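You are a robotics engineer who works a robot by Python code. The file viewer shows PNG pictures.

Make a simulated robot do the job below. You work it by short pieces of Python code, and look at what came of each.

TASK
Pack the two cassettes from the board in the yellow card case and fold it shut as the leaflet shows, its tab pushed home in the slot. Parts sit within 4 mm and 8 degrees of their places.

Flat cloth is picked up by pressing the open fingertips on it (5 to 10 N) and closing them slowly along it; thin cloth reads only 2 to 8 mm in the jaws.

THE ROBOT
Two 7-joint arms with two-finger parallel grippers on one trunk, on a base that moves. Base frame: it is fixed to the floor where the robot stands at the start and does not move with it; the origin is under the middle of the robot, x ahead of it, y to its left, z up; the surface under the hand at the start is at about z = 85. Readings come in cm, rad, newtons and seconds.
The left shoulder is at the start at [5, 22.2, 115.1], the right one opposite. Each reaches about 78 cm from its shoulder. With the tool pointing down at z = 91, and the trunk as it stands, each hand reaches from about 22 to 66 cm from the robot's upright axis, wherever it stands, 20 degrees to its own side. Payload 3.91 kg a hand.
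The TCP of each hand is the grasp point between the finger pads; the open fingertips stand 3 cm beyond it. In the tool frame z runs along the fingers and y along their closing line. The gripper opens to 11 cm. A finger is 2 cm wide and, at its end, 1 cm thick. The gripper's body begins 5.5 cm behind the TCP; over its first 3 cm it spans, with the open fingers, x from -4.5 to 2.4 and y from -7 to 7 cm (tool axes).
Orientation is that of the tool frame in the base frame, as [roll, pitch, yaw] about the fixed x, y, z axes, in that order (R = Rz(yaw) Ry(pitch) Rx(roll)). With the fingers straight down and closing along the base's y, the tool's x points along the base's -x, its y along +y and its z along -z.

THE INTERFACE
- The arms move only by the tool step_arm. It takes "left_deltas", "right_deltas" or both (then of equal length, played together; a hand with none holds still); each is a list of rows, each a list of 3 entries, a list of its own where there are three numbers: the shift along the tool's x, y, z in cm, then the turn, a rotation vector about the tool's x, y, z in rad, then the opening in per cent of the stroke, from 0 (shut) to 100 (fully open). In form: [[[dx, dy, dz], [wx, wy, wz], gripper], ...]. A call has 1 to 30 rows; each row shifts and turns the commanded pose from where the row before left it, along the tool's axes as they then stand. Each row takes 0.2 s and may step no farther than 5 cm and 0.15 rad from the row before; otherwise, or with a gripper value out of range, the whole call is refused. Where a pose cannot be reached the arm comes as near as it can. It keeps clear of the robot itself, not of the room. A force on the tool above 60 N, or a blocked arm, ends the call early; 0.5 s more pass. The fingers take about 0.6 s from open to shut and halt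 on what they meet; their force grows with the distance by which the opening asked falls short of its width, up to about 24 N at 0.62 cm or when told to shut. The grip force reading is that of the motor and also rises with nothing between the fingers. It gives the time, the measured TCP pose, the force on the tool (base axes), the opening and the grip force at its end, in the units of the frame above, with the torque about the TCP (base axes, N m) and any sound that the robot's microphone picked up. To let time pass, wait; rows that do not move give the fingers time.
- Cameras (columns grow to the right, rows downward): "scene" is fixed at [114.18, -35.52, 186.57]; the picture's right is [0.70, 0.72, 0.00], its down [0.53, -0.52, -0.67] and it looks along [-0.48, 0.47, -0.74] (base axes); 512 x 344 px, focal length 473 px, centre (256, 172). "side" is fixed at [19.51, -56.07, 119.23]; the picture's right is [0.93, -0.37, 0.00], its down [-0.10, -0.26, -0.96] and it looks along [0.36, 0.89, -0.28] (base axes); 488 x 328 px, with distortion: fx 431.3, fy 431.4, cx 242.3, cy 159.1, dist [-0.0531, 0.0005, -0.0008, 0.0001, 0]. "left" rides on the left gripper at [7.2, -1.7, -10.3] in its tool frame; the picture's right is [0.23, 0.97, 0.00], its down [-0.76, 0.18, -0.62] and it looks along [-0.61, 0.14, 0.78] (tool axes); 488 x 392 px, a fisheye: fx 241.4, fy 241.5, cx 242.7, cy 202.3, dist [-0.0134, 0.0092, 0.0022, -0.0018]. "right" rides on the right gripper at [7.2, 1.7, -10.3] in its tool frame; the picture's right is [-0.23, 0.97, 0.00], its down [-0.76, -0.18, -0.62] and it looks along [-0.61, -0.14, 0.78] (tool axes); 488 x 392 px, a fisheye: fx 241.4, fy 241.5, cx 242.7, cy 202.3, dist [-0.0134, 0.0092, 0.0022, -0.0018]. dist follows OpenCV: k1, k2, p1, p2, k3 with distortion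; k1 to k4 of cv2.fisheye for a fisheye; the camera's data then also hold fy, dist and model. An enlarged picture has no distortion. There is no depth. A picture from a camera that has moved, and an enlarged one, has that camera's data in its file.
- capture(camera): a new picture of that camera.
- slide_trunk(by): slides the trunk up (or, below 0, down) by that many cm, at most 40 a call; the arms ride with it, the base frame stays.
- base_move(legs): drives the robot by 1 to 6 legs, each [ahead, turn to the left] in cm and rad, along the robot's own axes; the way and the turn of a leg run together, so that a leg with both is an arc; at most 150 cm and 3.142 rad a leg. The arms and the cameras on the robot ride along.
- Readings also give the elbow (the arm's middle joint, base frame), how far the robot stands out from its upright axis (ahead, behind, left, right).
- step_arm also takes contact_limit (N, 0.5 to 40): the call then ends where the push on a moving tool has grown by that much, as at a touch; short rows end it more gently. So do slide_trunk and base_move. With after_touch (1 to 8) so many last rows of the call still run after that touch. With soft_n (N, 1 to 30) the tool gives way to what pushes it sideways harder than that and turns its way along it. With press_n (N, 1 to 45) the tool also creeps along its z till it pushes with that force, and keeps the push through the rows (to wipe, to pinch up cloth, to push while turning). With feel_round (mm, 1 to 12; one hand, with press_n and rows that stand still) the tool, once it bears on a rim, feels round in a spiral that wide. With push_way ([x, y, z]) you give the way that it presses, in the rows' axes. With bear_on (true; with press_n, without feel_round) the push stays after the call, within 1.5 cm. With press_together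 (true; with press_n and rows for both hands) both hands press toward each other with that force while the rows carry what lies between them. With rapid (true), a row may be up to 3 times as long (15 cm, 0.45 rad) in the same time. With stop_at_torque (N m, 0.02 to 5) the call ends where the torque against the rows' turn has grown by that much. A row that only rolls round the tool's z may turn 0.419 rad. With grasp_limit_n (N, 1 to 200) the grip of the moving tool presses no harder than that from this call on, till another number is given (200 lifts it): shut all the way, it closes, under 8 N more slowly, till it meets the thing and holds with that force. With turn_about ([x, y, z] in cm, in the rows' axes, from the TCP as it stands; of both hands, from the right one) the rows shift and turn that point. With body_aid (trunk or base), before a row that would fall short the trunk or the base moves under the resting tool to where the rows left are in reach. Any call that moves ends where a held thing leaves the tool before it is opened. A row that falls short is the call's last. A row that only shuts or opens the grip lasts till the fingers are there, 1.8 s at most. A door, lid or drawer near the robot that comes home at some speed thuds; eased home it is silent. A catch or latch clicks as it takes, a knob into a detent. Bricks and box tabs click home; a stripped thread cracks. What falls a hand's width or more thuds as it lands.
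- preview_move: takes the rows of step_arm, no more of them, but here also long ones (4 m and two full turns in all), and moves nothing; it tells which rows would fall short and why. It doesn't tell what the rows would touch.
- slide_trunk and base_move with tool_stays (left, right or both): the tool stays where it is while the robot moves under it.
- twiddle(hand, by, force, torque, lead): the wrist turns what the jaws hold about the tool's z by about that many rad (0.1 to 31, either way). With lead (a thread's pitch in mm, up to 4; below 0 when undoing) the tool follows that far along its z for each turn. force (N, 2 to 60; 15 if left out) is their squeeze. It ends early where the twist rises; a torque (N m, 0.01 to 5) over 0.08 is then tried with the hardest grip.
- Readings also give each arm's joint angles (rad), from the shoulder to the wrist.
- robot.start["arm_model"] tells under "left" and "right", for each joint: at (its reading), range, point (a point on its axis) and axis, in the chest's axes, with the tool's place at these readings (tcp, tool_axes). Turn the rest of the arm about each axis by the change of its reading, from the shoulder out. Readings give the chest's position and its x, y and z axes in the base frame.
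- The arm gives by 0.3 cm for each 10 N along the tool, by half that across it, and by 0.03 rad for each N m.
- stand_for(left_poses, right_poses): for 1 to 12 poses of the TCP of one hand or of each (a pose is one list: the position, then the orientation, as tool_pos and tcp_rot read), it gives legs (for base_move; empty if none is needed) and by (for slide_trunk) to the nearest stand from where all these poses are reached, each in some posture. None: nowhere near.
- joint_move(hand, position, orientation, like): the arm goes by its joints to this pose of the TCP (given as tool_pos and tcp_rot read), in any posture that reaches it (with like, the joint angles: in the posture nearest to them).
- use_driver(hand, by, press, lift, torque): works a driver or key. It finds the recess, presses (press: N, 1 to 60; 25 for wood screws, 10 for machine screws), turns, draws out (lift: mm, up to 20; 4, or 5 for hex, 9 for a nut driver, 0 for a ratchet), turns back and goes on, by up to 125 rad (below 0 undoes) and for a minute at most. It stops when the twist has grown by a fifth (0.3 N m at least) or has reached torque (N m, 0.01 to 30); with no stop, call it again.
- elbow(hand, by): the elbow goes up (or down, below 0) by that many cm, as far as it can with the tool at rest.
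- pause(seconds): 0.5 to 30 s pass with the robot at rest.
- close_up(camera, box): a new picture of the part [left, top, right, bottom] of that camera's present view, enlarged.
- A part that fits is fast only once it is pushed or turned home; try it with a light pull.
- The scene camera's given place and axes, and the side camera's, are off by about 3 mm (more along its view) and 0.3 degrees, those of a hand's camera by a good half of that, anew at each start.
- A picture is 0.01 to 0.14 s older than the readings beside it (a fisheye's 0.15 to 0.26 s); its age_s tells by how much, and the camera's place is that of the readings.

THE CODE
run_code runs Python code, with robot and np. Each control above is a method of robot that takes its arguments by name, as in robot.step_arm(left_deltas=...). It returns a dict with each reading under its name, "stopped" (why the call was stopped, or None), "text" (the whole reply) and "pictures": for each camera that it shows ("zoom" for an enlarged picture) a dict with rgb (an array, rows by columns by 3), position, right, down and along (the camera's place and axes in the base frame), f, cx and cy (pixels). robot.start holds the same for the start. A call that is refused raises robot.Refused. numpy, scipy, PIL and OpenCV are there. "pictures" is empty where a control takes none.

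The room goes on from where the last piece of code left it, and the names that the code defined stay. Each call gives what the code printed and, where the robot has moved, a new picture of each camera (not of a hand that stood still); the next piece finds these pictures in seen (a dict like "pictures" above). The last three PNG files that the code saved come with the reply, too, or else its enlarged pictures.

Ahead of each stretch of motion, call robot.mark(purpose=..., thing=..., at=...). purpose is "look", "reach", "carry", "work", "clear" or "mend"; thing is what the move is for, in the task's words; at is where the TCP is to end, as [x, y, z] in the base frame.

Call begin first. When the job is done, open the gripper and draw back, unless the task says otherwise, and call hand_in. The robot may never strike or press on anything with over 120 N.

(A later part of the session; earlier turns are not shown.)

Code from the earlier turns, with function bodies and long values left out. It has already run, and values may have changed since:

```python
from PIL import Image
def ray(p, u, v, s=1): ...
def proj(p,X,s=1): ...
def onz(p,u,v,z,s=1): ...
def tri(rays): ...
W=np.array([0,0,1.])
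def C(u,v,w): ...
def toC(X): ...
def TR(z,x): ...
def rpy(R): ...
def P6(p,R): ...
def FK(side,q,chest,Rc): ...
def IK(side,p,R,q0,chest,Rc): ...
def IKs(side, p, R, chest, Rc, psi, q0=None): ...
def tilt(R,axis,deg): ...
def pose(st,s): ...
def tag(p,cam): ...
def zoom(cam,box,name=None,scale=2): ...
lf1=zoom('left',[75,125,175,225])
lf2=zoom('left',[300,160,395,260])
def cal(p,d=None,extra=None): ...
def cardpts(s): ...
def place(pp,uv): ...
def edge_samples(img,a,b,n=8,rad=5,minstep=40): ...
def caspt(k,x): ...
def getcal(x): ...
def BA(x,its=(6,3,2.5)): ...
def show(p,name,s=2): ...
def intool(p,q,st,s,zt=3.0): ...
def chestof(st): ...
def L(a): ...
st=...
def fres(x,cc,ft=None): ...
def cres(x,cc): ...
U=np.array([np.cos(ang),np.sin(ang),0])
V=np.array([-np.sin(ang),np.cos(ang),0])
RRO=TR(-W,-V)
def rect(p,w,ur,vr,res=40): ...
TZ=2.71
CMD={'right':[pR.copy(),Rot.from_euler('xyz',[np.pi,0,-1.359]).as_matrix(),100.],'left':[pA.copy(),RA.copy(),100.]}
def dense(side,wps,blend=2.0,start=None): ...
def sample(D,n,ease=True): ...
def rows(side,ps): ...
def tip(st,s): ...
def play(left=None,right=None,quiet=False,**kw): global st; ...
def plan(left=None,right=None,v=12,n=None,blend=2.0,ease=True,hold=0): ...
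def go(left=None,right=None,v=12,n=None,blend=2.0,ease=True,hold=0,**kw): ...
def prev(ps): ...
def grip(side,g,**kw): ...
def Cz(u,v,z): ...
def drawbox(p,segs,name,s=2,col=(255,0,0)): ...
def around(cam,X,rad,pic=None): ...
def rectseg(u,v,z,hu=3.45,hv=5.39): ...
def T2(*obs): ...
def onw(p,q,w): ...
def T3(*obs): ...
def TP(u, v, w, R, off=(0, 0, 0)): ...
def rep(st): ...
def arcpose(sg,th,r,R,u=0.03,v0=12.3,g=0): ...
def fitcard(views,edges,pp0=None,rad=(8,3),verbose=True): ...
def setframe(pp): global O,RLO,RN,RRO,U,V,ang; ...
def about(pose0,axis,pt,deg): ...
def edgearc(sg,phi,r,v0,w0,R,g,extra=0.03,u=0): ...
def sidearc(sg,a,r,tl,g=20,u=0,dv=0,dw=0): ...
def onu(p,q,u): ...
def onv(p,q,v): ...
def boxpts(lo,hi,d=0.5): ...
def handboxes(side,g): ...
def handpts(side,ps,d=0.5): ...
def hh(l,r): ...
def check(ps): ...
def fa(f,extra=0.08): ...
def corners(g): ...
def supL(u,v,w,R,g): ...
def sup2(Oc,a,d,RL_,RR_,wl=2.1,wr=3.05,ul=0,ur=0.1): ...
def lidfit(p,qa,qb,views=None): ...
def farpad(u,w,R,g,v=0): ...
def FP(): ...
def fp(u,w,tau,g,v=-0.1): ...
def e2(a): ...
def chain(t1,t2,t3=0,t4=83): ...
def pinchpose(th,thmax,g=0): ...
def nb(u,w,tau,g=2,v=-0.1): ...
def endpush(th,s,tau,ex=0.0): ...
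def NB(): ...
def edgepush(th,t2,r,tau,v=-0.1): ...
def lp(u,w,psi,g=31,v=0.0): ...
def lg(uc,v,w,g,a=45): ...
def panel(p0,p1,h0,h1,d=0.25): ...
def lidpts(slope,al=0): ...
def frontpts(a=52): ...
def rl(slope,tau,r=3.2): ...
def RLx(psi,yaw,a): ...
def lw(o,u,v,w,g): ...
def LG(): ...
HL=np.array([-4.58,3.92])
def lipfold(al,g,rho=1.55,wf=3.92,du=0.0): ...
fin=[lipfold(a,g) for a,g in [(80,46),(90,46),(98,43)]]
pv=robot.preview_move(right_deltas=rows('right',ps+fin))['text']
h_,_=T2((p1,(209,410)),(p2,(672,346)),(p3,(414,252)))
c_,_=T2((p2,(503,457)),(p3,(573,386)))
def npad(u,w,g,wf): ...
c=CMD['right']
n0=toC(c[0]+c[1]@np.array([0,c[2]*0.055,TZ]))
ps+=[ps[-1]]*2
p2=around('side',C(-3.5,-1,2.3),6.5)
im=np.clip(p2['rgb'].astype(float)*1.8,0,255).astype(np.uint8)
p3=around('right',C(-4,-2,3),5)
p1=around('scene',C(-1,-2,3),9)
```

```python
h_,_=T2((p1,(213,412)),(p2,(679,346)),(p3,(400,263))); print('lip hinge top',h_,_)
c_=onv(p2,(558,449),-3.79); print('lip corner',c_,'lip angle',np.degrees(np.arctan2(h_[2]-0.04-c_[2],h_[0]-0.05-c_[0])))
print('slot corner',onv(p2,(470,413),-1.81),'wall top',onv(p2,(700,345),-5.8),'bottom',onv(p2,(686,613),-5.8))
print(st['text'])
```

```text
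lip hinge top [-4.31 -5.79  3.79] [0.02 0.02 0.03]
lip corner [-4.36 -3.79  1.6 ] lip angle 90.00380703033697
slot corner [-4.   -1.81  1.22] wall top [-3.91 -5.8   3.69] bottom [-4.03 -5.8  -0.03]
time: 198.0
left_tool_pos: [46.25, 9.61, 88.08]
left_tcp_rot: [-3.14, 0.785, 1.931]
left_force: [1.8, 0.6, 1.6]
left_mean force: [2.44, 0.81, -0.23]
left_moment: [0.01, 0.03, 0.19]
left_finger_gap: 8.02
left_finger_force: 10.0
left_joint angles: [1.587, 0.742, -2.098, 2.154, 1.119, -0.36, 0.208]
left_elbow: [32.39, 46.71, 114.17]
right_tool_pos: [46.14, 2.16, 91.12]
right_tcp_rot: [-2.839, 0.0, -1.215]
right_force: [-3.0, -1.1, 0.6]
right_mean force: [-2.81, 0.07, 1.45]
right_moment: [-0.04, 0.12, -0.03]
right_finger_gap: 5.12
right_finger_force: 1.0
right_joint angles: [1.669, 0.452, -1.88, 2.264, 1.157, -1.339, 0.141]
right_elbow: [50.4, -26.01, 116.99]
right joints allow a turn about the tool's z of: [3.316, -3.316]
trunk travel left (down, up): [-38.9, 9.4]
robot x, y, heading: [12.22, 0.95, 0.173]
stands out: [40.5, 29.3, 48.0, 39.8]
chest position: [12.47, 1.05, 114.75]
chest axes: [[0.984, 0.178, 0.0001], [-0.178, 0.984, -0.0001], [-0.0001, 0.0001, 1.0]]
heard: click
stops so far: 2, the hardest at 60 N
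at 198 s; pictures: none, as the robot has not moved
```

```python
ps=[npad(n0[0]+0.80,n0[2]-0.05,46,3.98)]*2
play(right=ps,quiet=True); NB(); print([l for l in st['text'].split('\n') if 'heard' in l])
ps=[npad(n0[0]+du,n0[2]+dw,g,wf) for du,dw,g,wf in [(0.62,0.08,46,4.12),(0.35,0.2,49,4.25),(0.0,0.4,53,4.4),(-0.2,0.6,56,4.55)]]
robot.mark(purpose='clear',thing='lip and tab of the card case',at=L(ps[-1][0]))
play(right=ps,quiet=True); NB(); LG(); print([l for l in st['text'].split('\n') if 'heard' in l])
def bright(p,name,k=1.6):
    im=np.clip(p['rgb'].astype(float)*k,0,255).astype(np.uint8); Image.fromarray(im).resize((im.shape[1]*2,im.shape[0]*2),Image.LANCZOS).save(name)
p2=around('side',C(-3.5,-1,2.3),6.5); bright(p2,'b.png')
p3=around('right',C(-2,-2,3),7); show(p3,'c.png')
p1=around('scene',C(-1,-2,3),9); show(p1,'a.png')
```

```text
near back edge [-5.47 -0.13  1.96] tau -17.0 out 0.2 F R [-4.   0.3  0.8] F L [2.5 0.6 0.4] cmd err [-0.12  0.02 -0.2 ]
[]
near back edge [-6.26 -0.3   2.87] tau -13.1 out 0.0 F R [-0.3 -0.5 -0.1] F L [ 0.6  0.4 -0.2] cmd err [ 0.07 -0.15 -0.03]
L pads [-4.08  4.88  0.99] [3.94 4.91 0.98] gap 8.02 9.4 err [0.22 0.21 0.22] [0.  0.1 0.2]
[]
at 200 s; pictures: scene, right, side, b.png, c.png, a.png
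```

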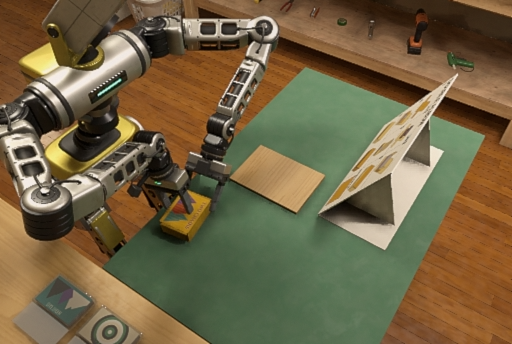

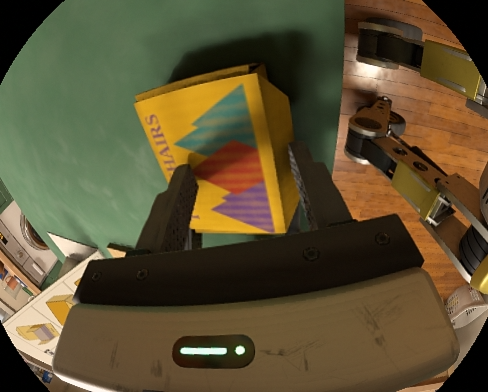

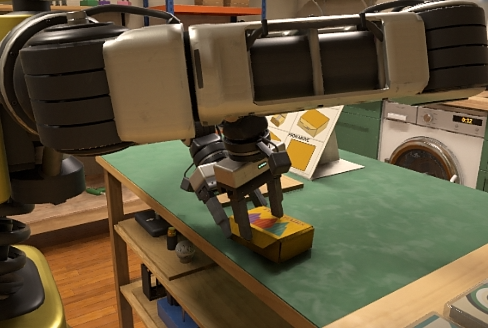

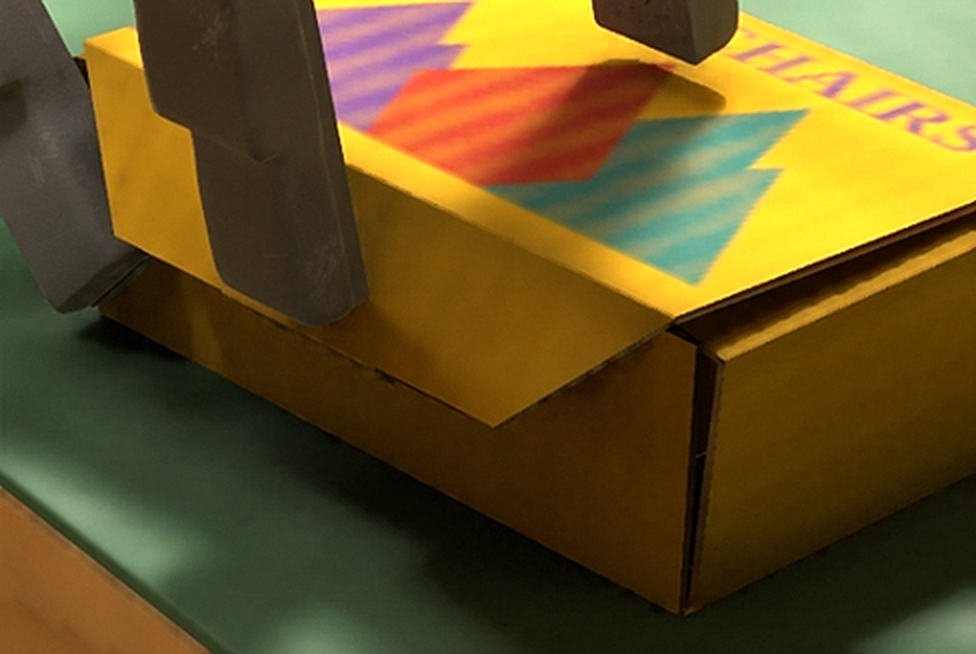

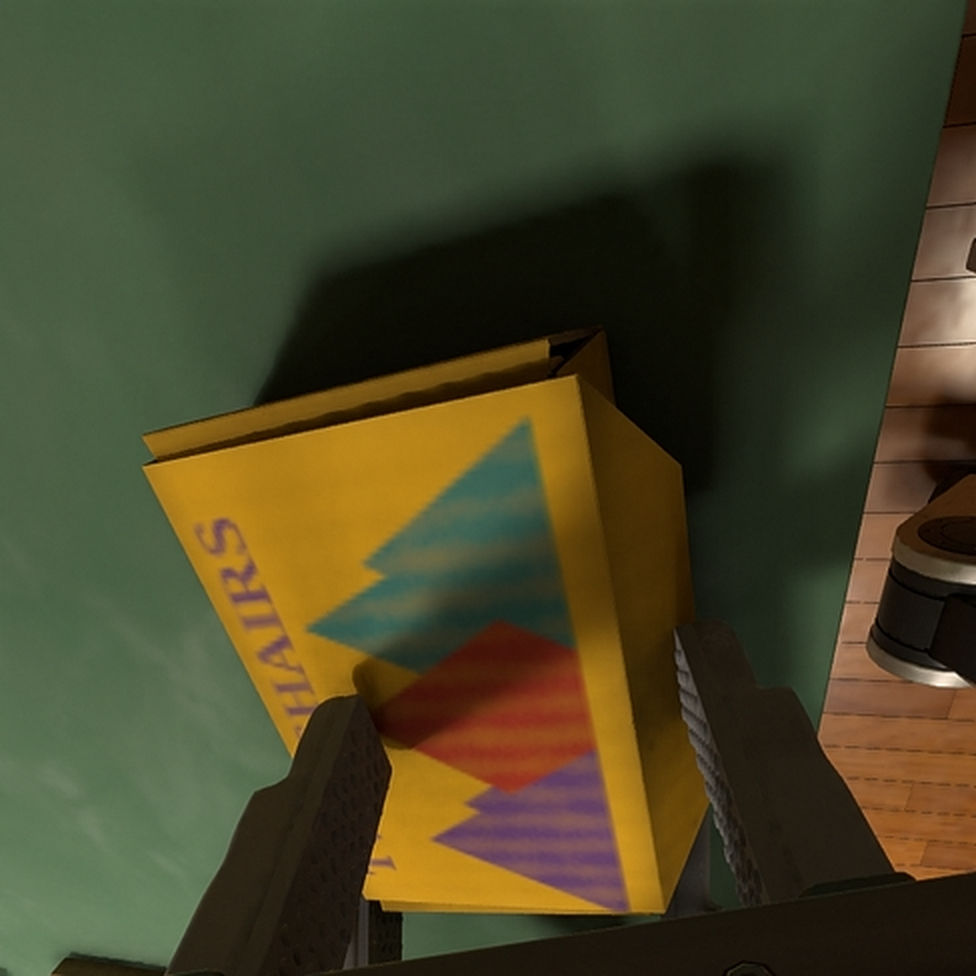

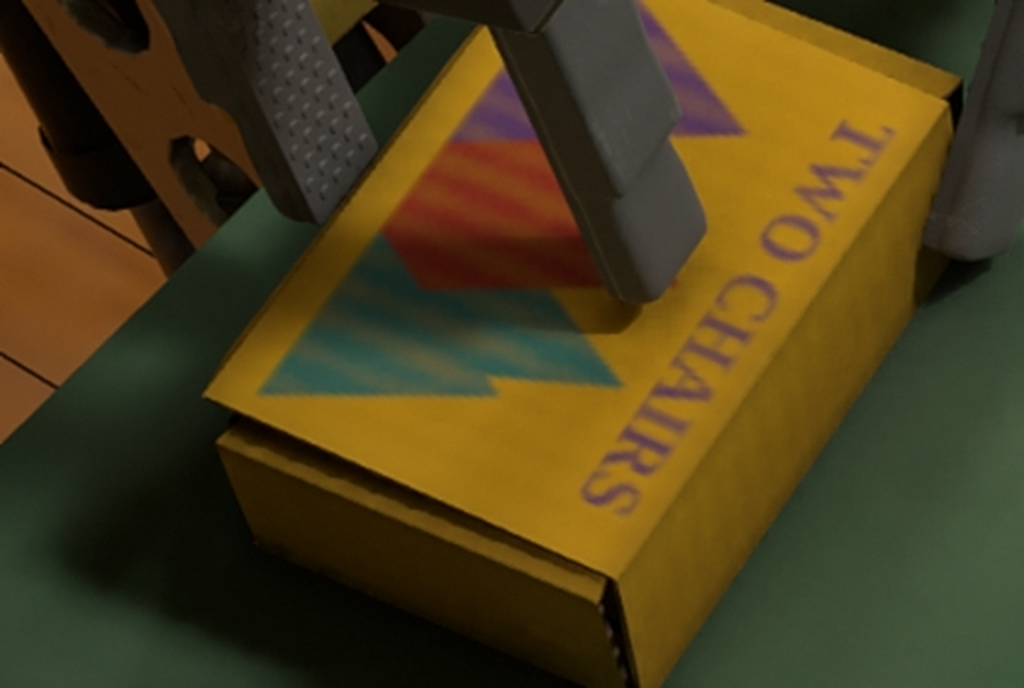

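```python
h_,_=T2((p1,(204,395)),(p2,(670,318)),(p3,(577,375))); print('lip hinge top',h_,_)
c_,_=T2((p2,(495,427)),(p3,(682,465))); print('lip corner',c_,onv(p2,(495,427),-3.79),'lip angle',np.degrees(np.arctan2(h_[2]-0.04-c_[2],h_[0]-0.05-c_[0])))
print('near pad',T2((p1,(316,222)),(p2,(367,297)),(p3,(673,629))))
print('wall top',onv(p2,(697,345),-5.8),'bottom',onv(p2,(682,612),-5.8),'lid hinge',T2((p1,(616,578)),(p3,(143,466))))
p2=around('side',C(-4.6,-1.6,1.8),3.5); bright(p2,'b.png',2.4)
p4=around('left',C(-4,3,2.5),4); bright(p4,'c.png',1.5)
print(st['text'])
```

```text
lip hinge top [-4.4  -5.74  4.2 ] [0.04 0.01 0.03]
lip corner [-5.54 -3.76  2.33] [-5.51 -3.79  2.33] lip angle 59.39759605401773
near pad (array([-5.25, -1.12,  3.11]), array([0.06, 0.04, 0.08]))
wall top [-3.97 -5.8   3.71] bottom [-4.11 -5.8   0.01] lid hinge (array([ 3.8 , -5.76,  3.85]), array([0.03, 0.03]))
time: 199.8
left_tool_pos: [46.33, 9.61, 88.18]
left_tcp_rot: [-3.139, 0.784, 1.928]
left_force: [0.4, 0.6, -0.2]
left_moment: [0.0, -0.01, 0.08]
left_finger_gap: 8.02
left_finger_force: 9.4
left_joint angles: [1.588, 0.742, -2.101, 2.154, 1.121, -0.356, 0.204]
left_elbow: [32.48, 46.37, 114.35]
right_tool_pos: [46.14, 1.97, 91.71]
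right_tcp_rot: [-2.913, 0.0, -1.217]
right_force: [-0.1, -0.6, -0.1]
right_moment: [0.02, 0.04, -0.01]
right_finger_gap: 6.18
right_finger_force: 0.5
right_joint angles: [1.679, 0.457, -1.847, 2.224, 1.274, -1.34, 0.072]
right_elbow: [50.28, -26.34, 117.03]
right joints allow a turn about the tool's z of: [3.142, -3.142]
trunk travel left (down, up): [-38.9, 9.4]
robot x, y, heading: [12.22, 0.94, 0.173]
stands out: [40.4, 29.3, 48.0, 39.9]
chest position: [12.47, 1.04, 114.75]
chest axes: [[0.984, 0.178, 0.0], [-0.178, 0.984, 0.0], [0.0, 0.0, 1.0]]
stops so far: 2, the hardest at 60 N
at 200 s; pictures: b.png, c.png
```

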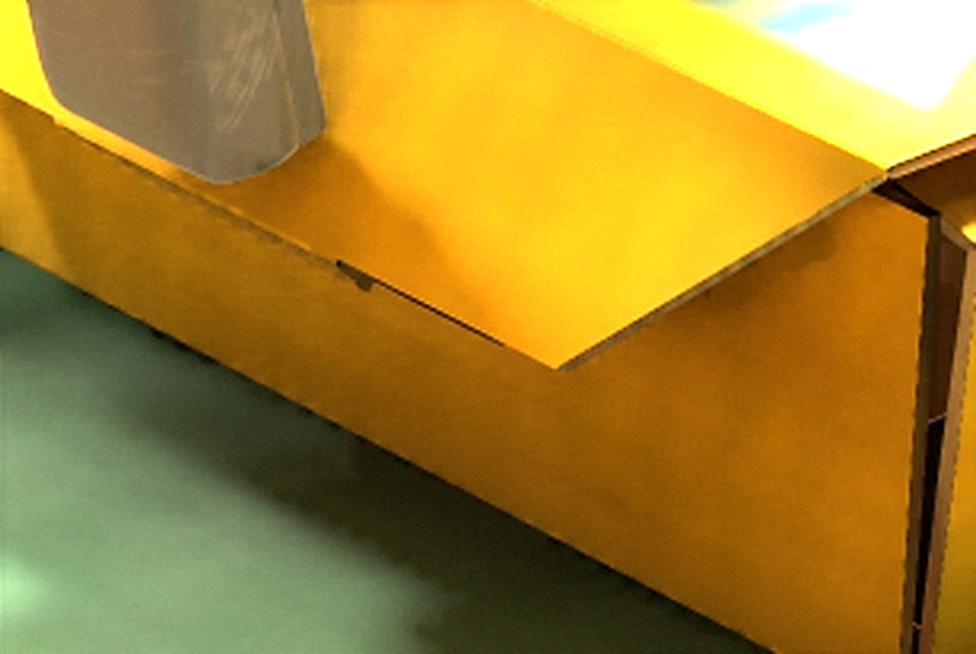

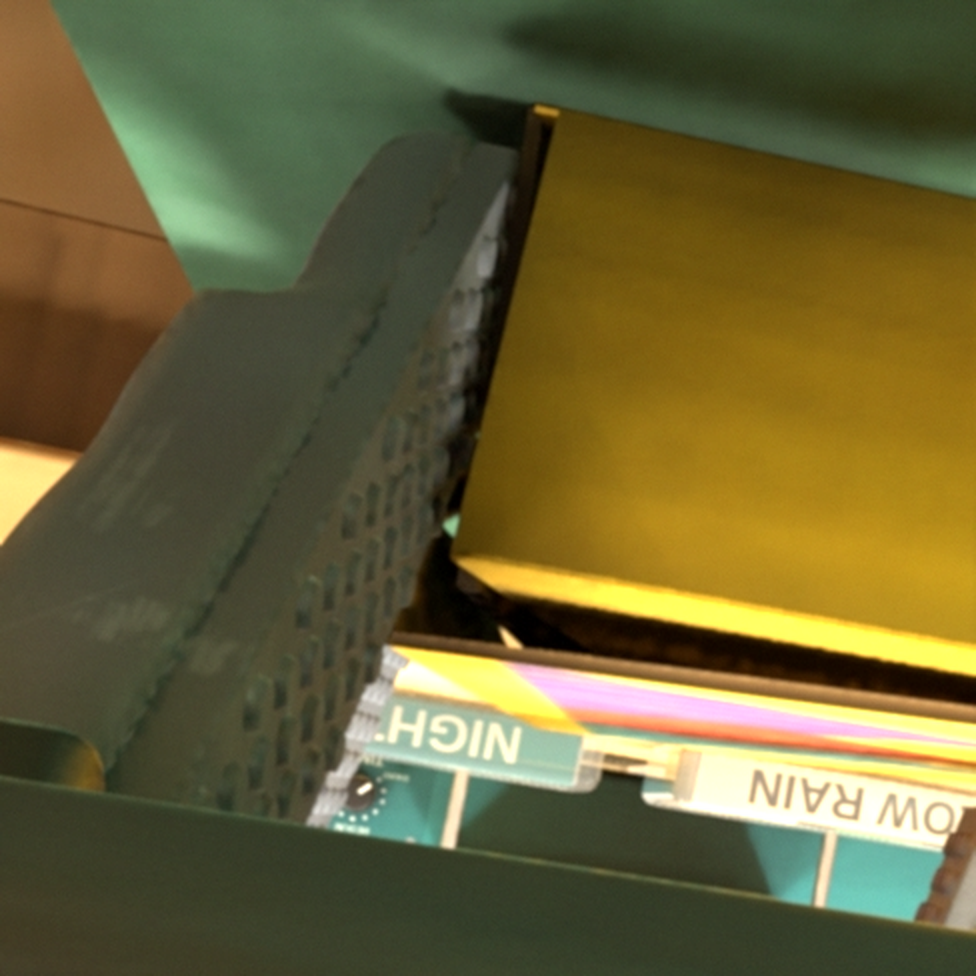

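```python
for nm in ['lf1','lf2','zs1','zs2','zs3','z1','z2','z3','z4','z5','z6']:
    try: print(nm, globals()[nm]['cam'], globals()[nm]['rgb'].shape, round(globals()[nm]['f']))
    except Exception as e_: print(nm,'-')
pa=zoom('side',[278,112,390,182]); show(pa,'a.png')
show(lf1,'b.png'); show(lf2,'c.png')
```

```text
lf1 left (488, 488, 3) 829
lf2 left (488, 488, 3) 957
zs1 scene (344, 512, 3) 1626
zs2 side (327, 488, 3) 1302
zs3 right (488, 488, 3) 640
z1 -
z2 -
z3 -
z4 -
z5 -
z6 -
at 200 s; pictures: a.png, b.png, c.png
```

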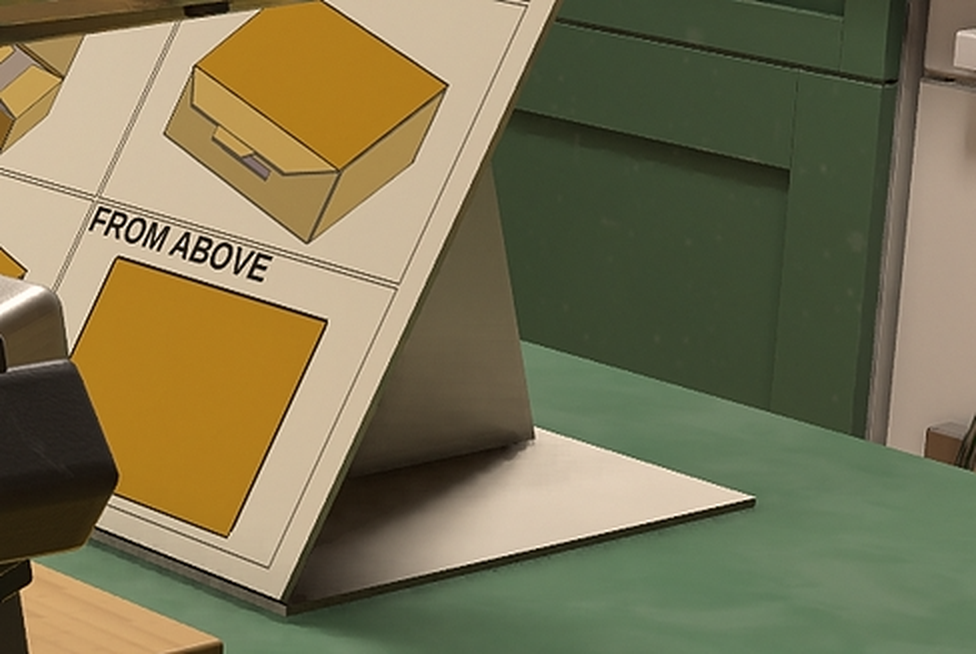

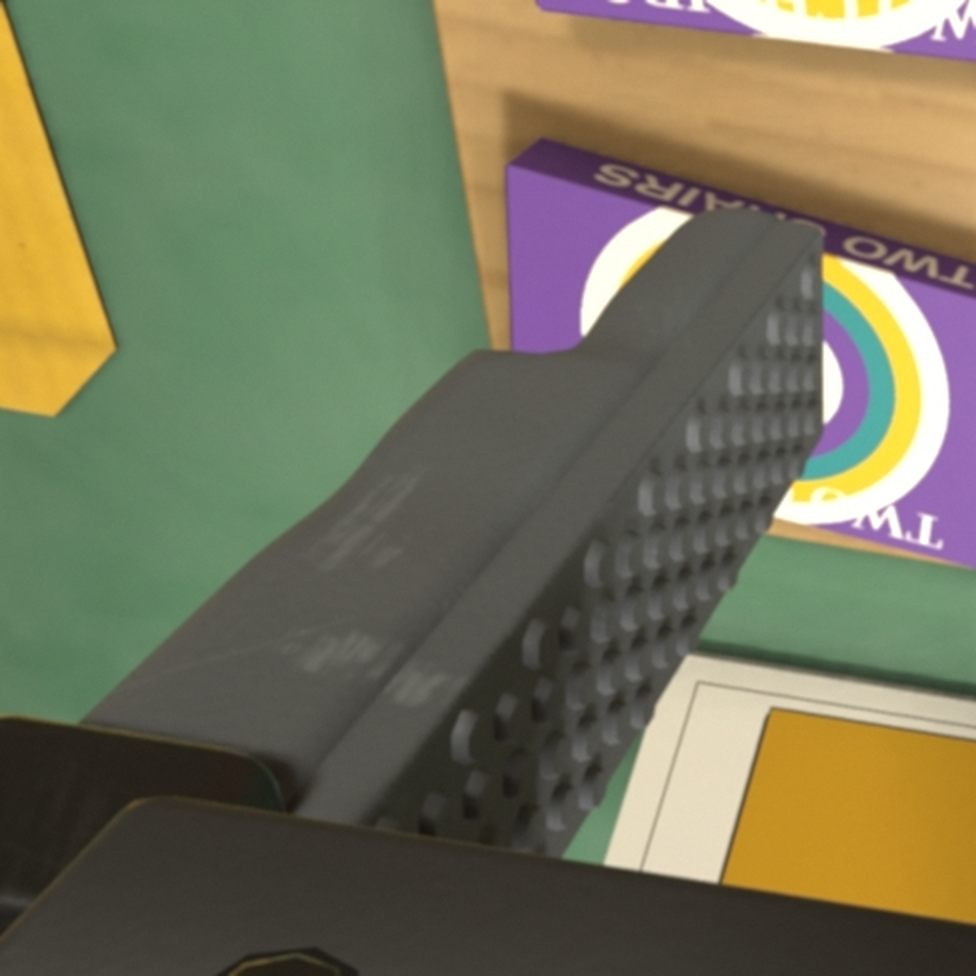

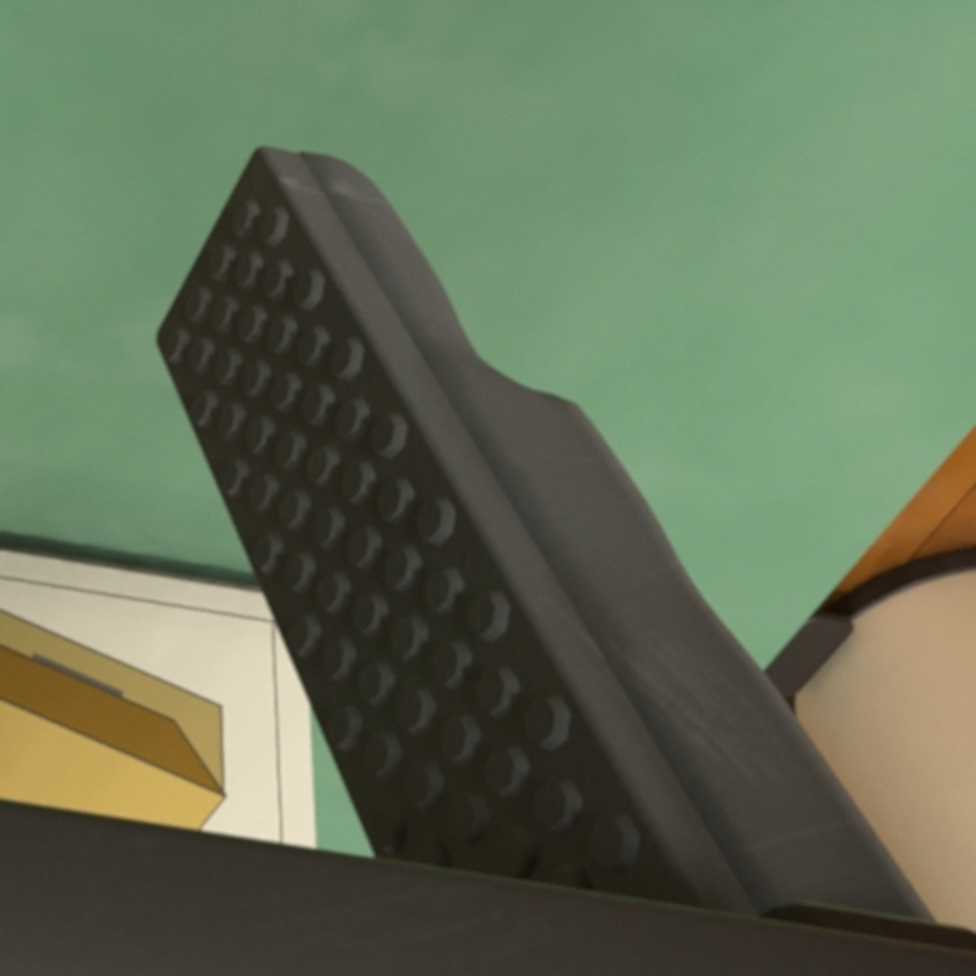

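```python
a1,b1=onv(p2,(338,263),-1.57),onv(p2,(367,290),-1.17); d=b1-a1; print('tab abs',np.degrees(np.arctan2(d[2],d[0]))%360,'rel',np.degrees(np.arctan2(d[2],d[0]))%360-180-59.4)
def heard(): return [l for l in st['text'].split('\n') if 'heard' in l or 'reach' in l]
ps=[npad(*a) for a in [(-5.08,2.84,53,4.25),(-4.86,2.66,50,4.08),(-4.62,2.55,50,4.02),(-4.47,2.36,47,3.97),(-4.43,2.15,47,3.93),(-4.41,2.05,47,3.91)]]
ps+=[ps[-1]]*2
robot.mark(purpose='mend',thing='lip and tab of the card case',at=L(npad(-4.15,2.03,47,3.9)[0]))
play(right=ps,quiet=True); NB(); FP(); print(heard(), st['right_mean force'])
p2=around('side',C(-3.5,-1,2.3),6.5); bright(p2,'b.png')
p3=around('right',C(-4,-4,2.5),3); bright(p3,'c.png')
p1=around('scene',C(-1,-2,3),9); show(p1,'a.png')
```

```text
tab abs 318.30133075700365 rel 78.90133075700365
near back edge [-5.51 -0.1   1.71] tau -20.2 out -0.1 F R [-2.2 -0.5  2.9] F L [3.2 0.4 0. ] cmd err [-0.06  0.04  0.  ]
far pad [ 0.37 -0.11  3.88] F right uvw [-2.2  -0.47  2.9 ] F left [3.24 0.41 0.  ] M [-0.06, 0.07, -0.01] None
['heard: click'] [-2.38, -1.27, 2.98]
at 202 s; pictures: scene, right, side, b.png, c.png, a.png
```

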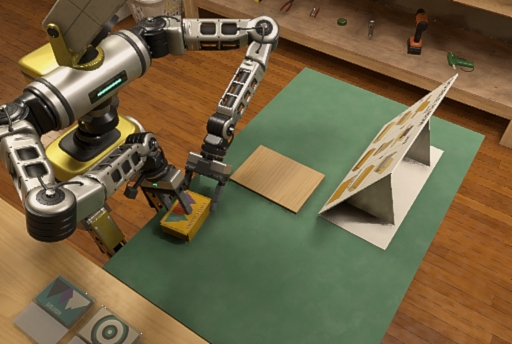

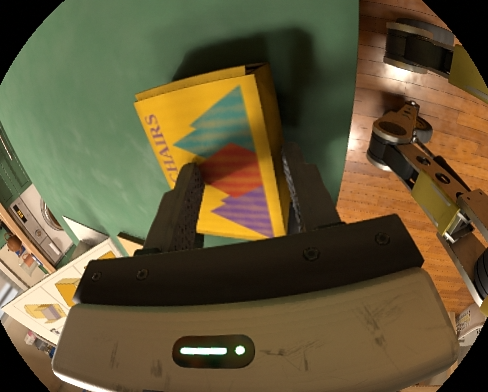

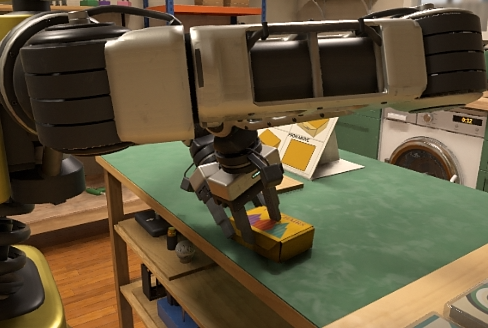

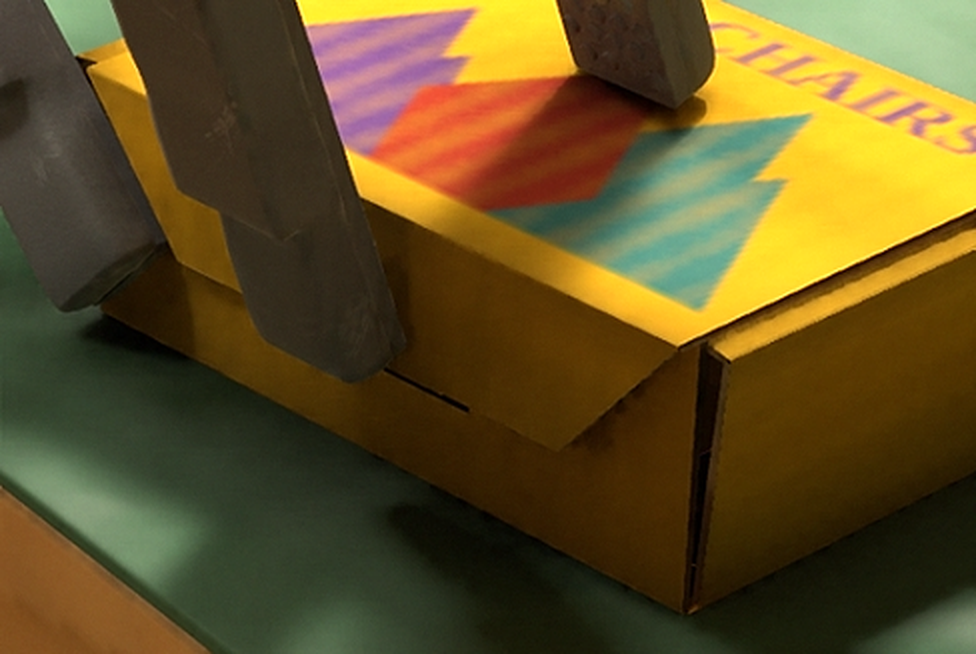

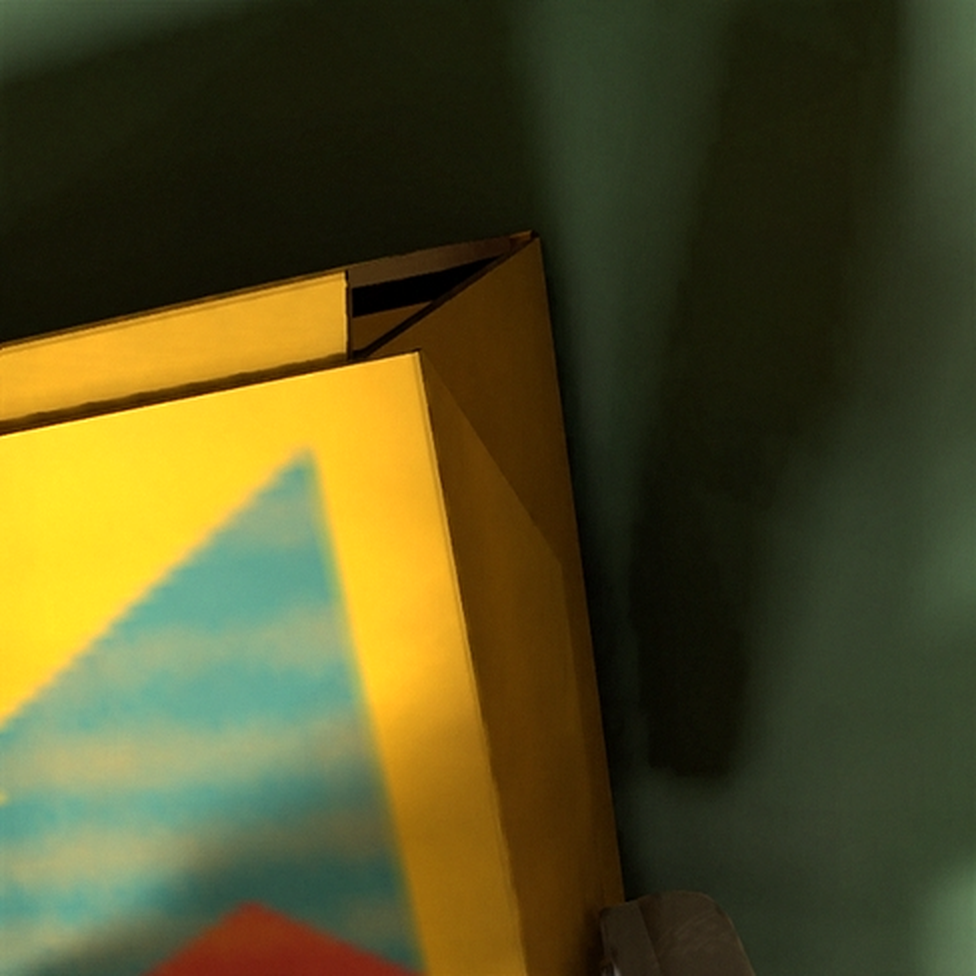

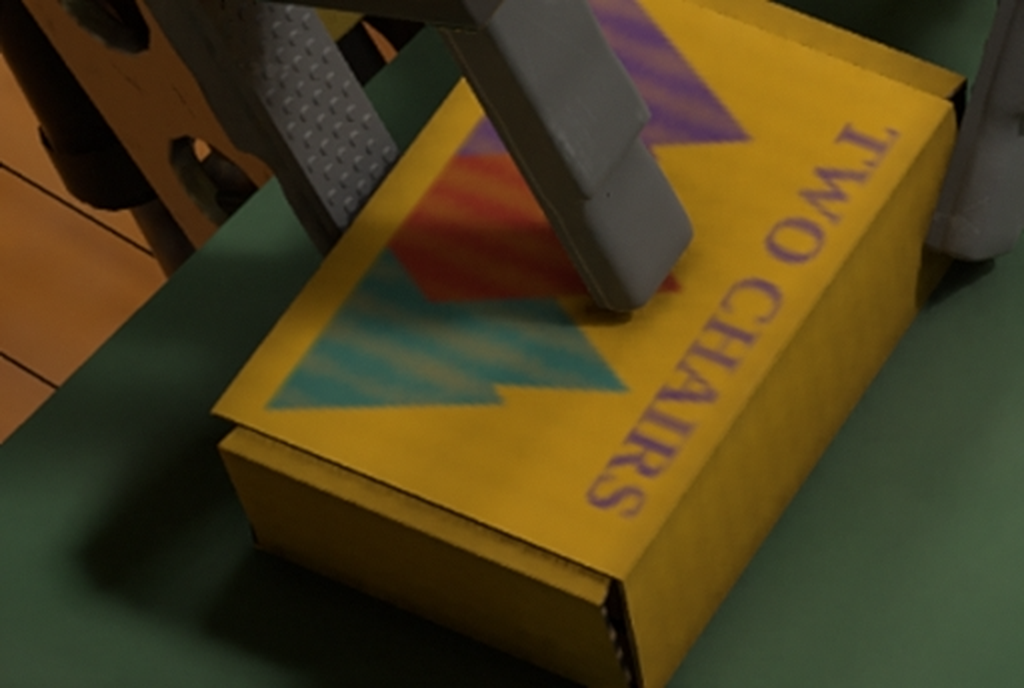

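```python
ps=[npad(*a) for a in [(-4.25,2.04,47,3.9),(-4.08,2.04,47,3.9)]]
ps+=[ps[-1]]*2
play(right=ps,quiet=True); NB(); FP(); LG(); print(heard(), st['right_mean force'])
p2=around('side',C(-3.5,-1,2.3),6.5); bright(p2,'b.png')
p3=around('right',C(-4,-4,2.5),3); bright(p3,'c.png')
p1=around('scene',C(-1,-2,3),9); show(p1,'a.png')
```

```text
near back edge [-5.49 -0.19  1.74] tau -20.1 out 0.2 F R [-5.9  0.2  3.2] F L [ 4.5 -0.6 -0.2] cmd err [-0.36 -0.04  0.03]
far pad [ 0.4  -0.18  3.89] F right uvw [-5.91  0.15  3.2 ] F left [ 4.47 -0.58 -0.2 ] M [-0.01, 0.13, 0.05] None
L pads [-4.13  4.83  0.87] [3.89 4.89 0.86] gap 8.02 9.6 err [0.17 0.18 0.1 ] [-0.   0.1  0.5]
[] [-5.55, -1.85, 4.05]
at 202 s; pictures: scene, side, b.png, c.png, a.png
```

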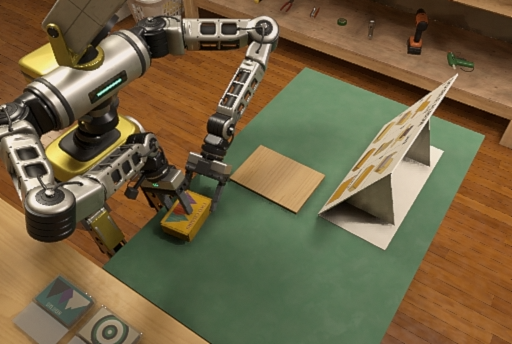

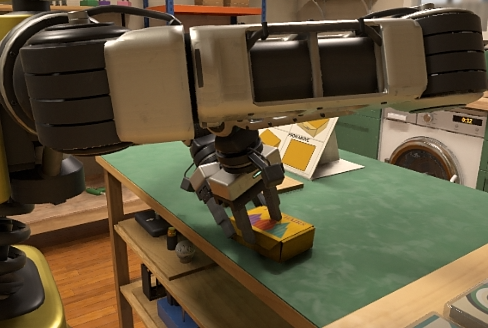

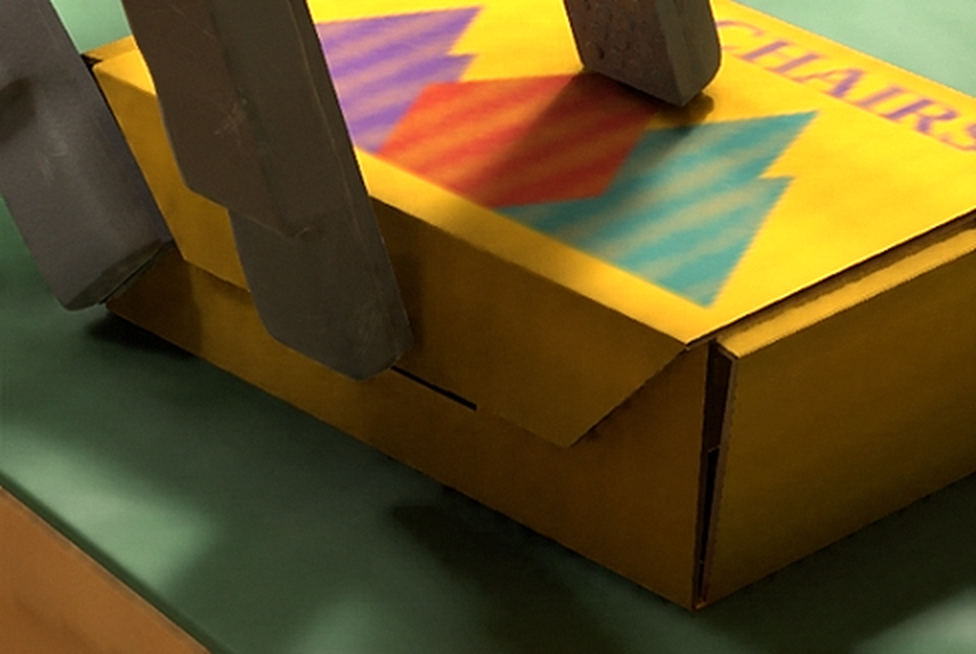

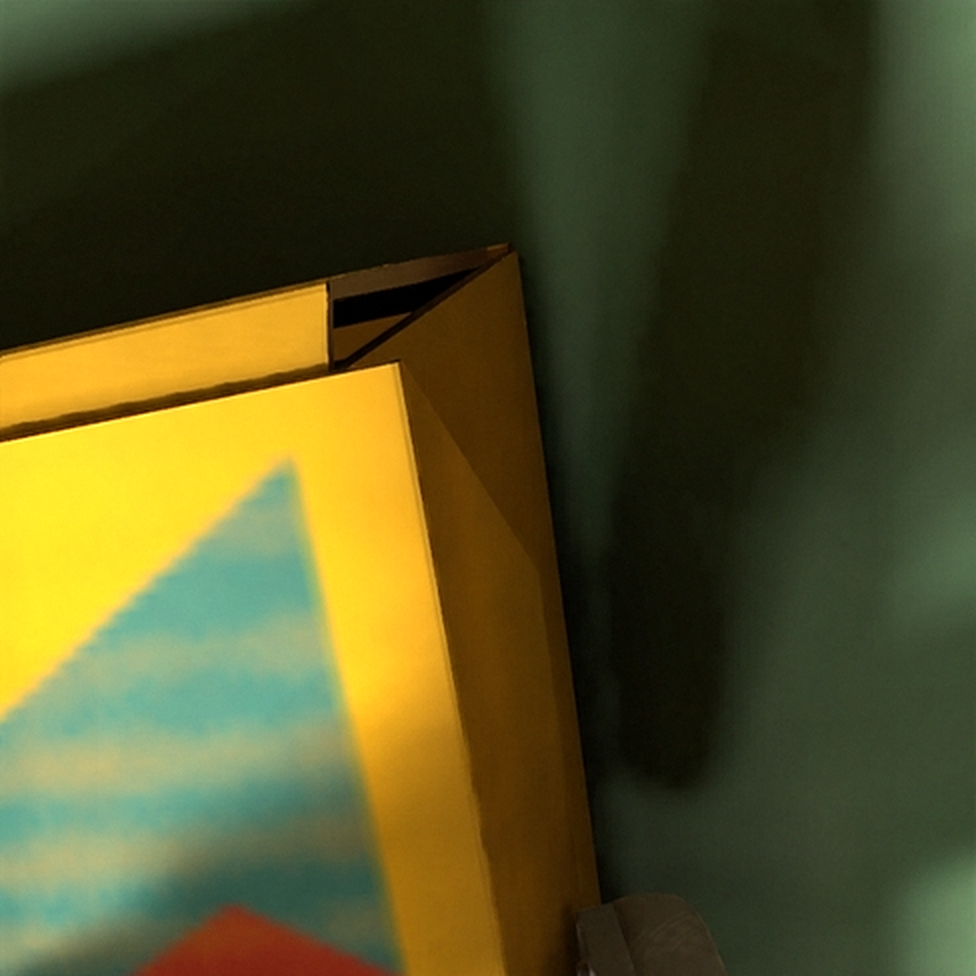

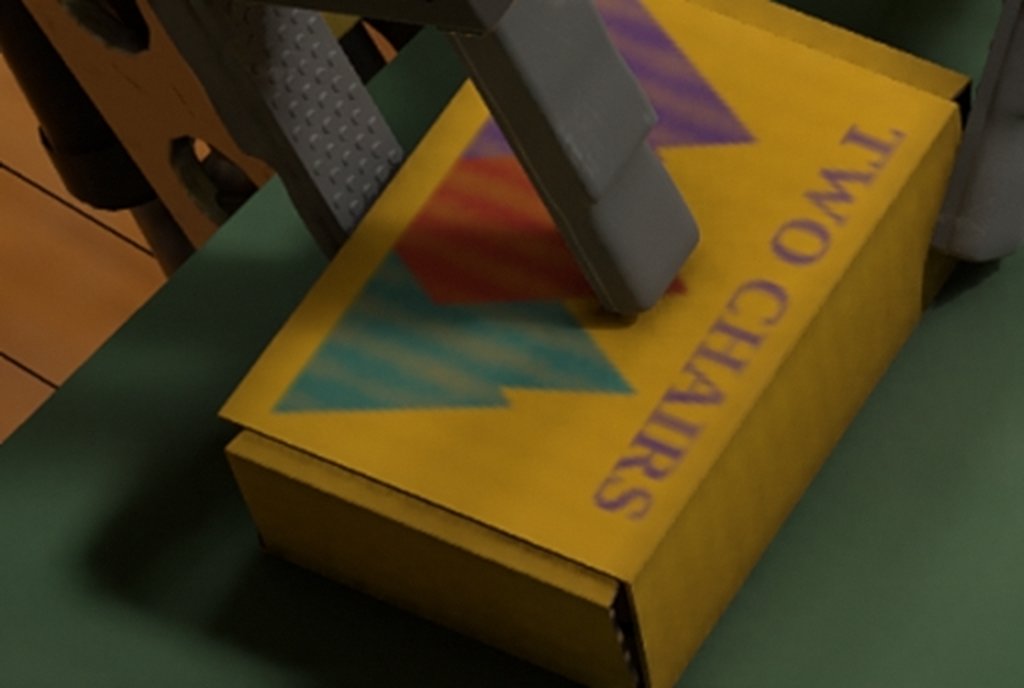

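```python
ps=[npad(*a) for a in [(-4.3,2.04,47,3.9),(-4.5,2.04,47,3.9),(-4.62,2.04,47,3.9),(-4.93,2.04,50,3.9)]]
ps+=[ps[-1]]*2
play(right=ps,quiet=True); NB(); FP(); print(heard(), st['right_mean force'])
p2=around('side',C(-3.5,-1,2.3),6.5); bright(p2,'b.png')
p3=around('right',C(-4,-3,2.5),3); bright(p3,'c.png')
```

```text
near back edge [-5.97 -0.14  1.71] tau -19.4 out 0.2 F R [-0.9  0.8  1.3] F L [ 0.7 -0.4  0.4] cmd err [-0.    0.01  0.02]
far pad [ 0.31 -0.13  3.93] F right uvw [-0.89  0.76  1.3 ] F left [ 0.72 -0.37  0.4 ] M [0.05, -0.03, 0.01] None
[] [-0.65, 0.03, 1.52]
at 204 s; pictures: scene, right, side, b.png, c.png
```

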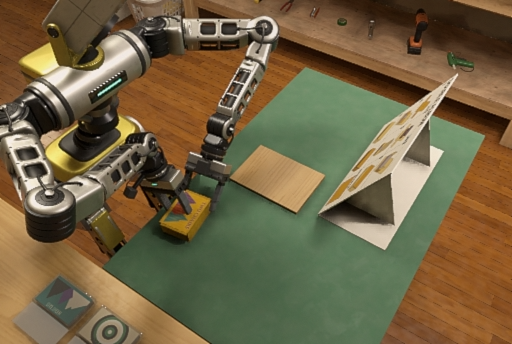

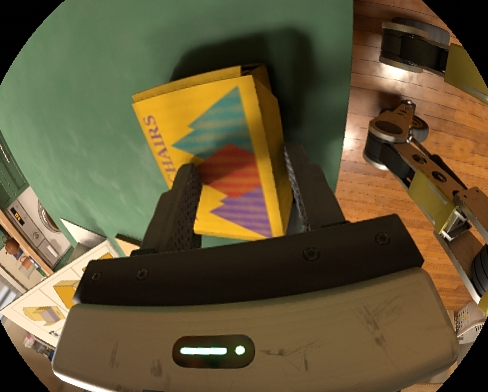

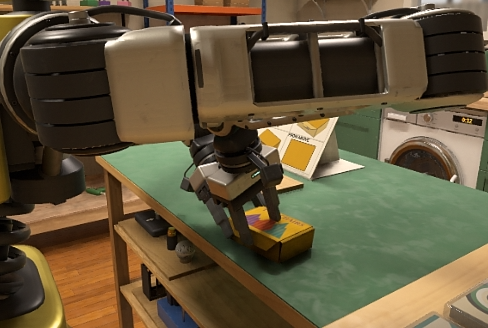

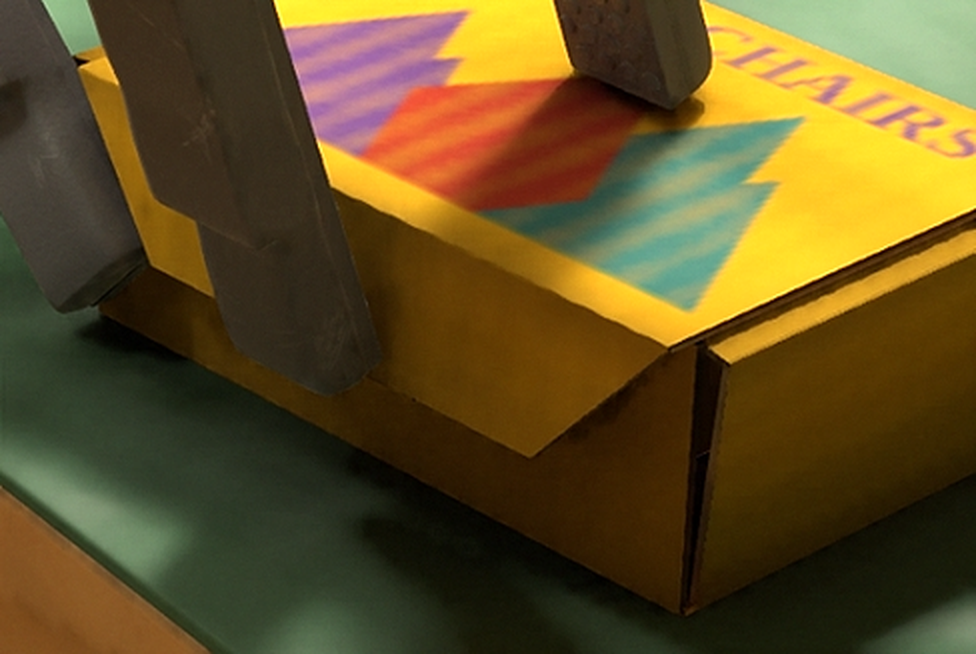

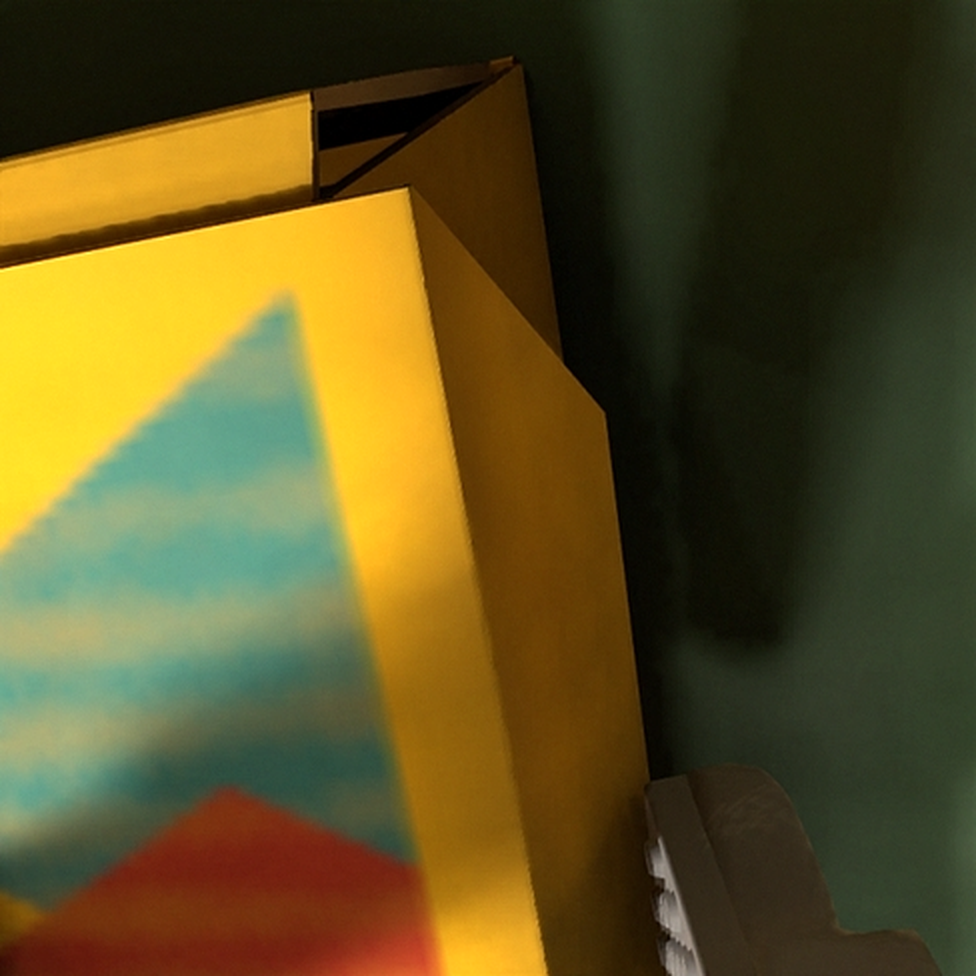

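```python
c_=onv(p2,(534,457),-3.79); h_=onv(p2,(667,349),-5.79); print('lip corner',c_,'hinge',h_,'angle',np.degrees(np.arctan2(h_[2]-0.04-c_[2],h_[0]-0.05-c_[0])),'wall',onv(p2,(696,346),-5.8),onv(p2,(681,612),-5.8))
def avg(n=5):
    global st
    F=[];M=[];G=[];FL=[]
    for i in range(n):
        st=robot.pause(seconds=0.5)
        F.append(st.get('right_mean force',st['right_force'])); M.append(st['right_moment']); G.append(st['right_finger_force']); FL.append(st.get('left_mean force',st['left_force']))
    B=np.array([U,V,W]).T
    print('F R',(np.mean(F,0)@B).round(2),'M R (N cm)',(100*np.mean(M,0)@B).round(1),'+-',(100*np.std(M,0)/np.sqrt(n-1)).round(1),'grip',G,'F L',(np.mean(FL,0)@B).round(2),heard())
avg(4)
p3=around('right',C(-4.8,-1.3,2.0),1.6); bright(p3,'c.png',2.2)
p2=around('side',C(-4.6,-1.6,1.8),3.5); bright(p2,'b.png',2.4)
```

```text
lip corner [-4.79 -3.79  1.65] hinge [-4.51 -5.79  3.84] angle 83.64793464185549 wall [-3.98 -5.8   3.7 ] [-4.13 -5.8   0.02]
F R [-0.32  1.21  1.35] M R (N cm) [ 3.9 -3.3  1.2] +- [1.5 0.9 0.5] grip [1.5, 1.1, 1.1, 0.7] F L [ 0.41 -0.54 -0.08] []
at 206 s; pictures: scene, side, c.png, b.png
```

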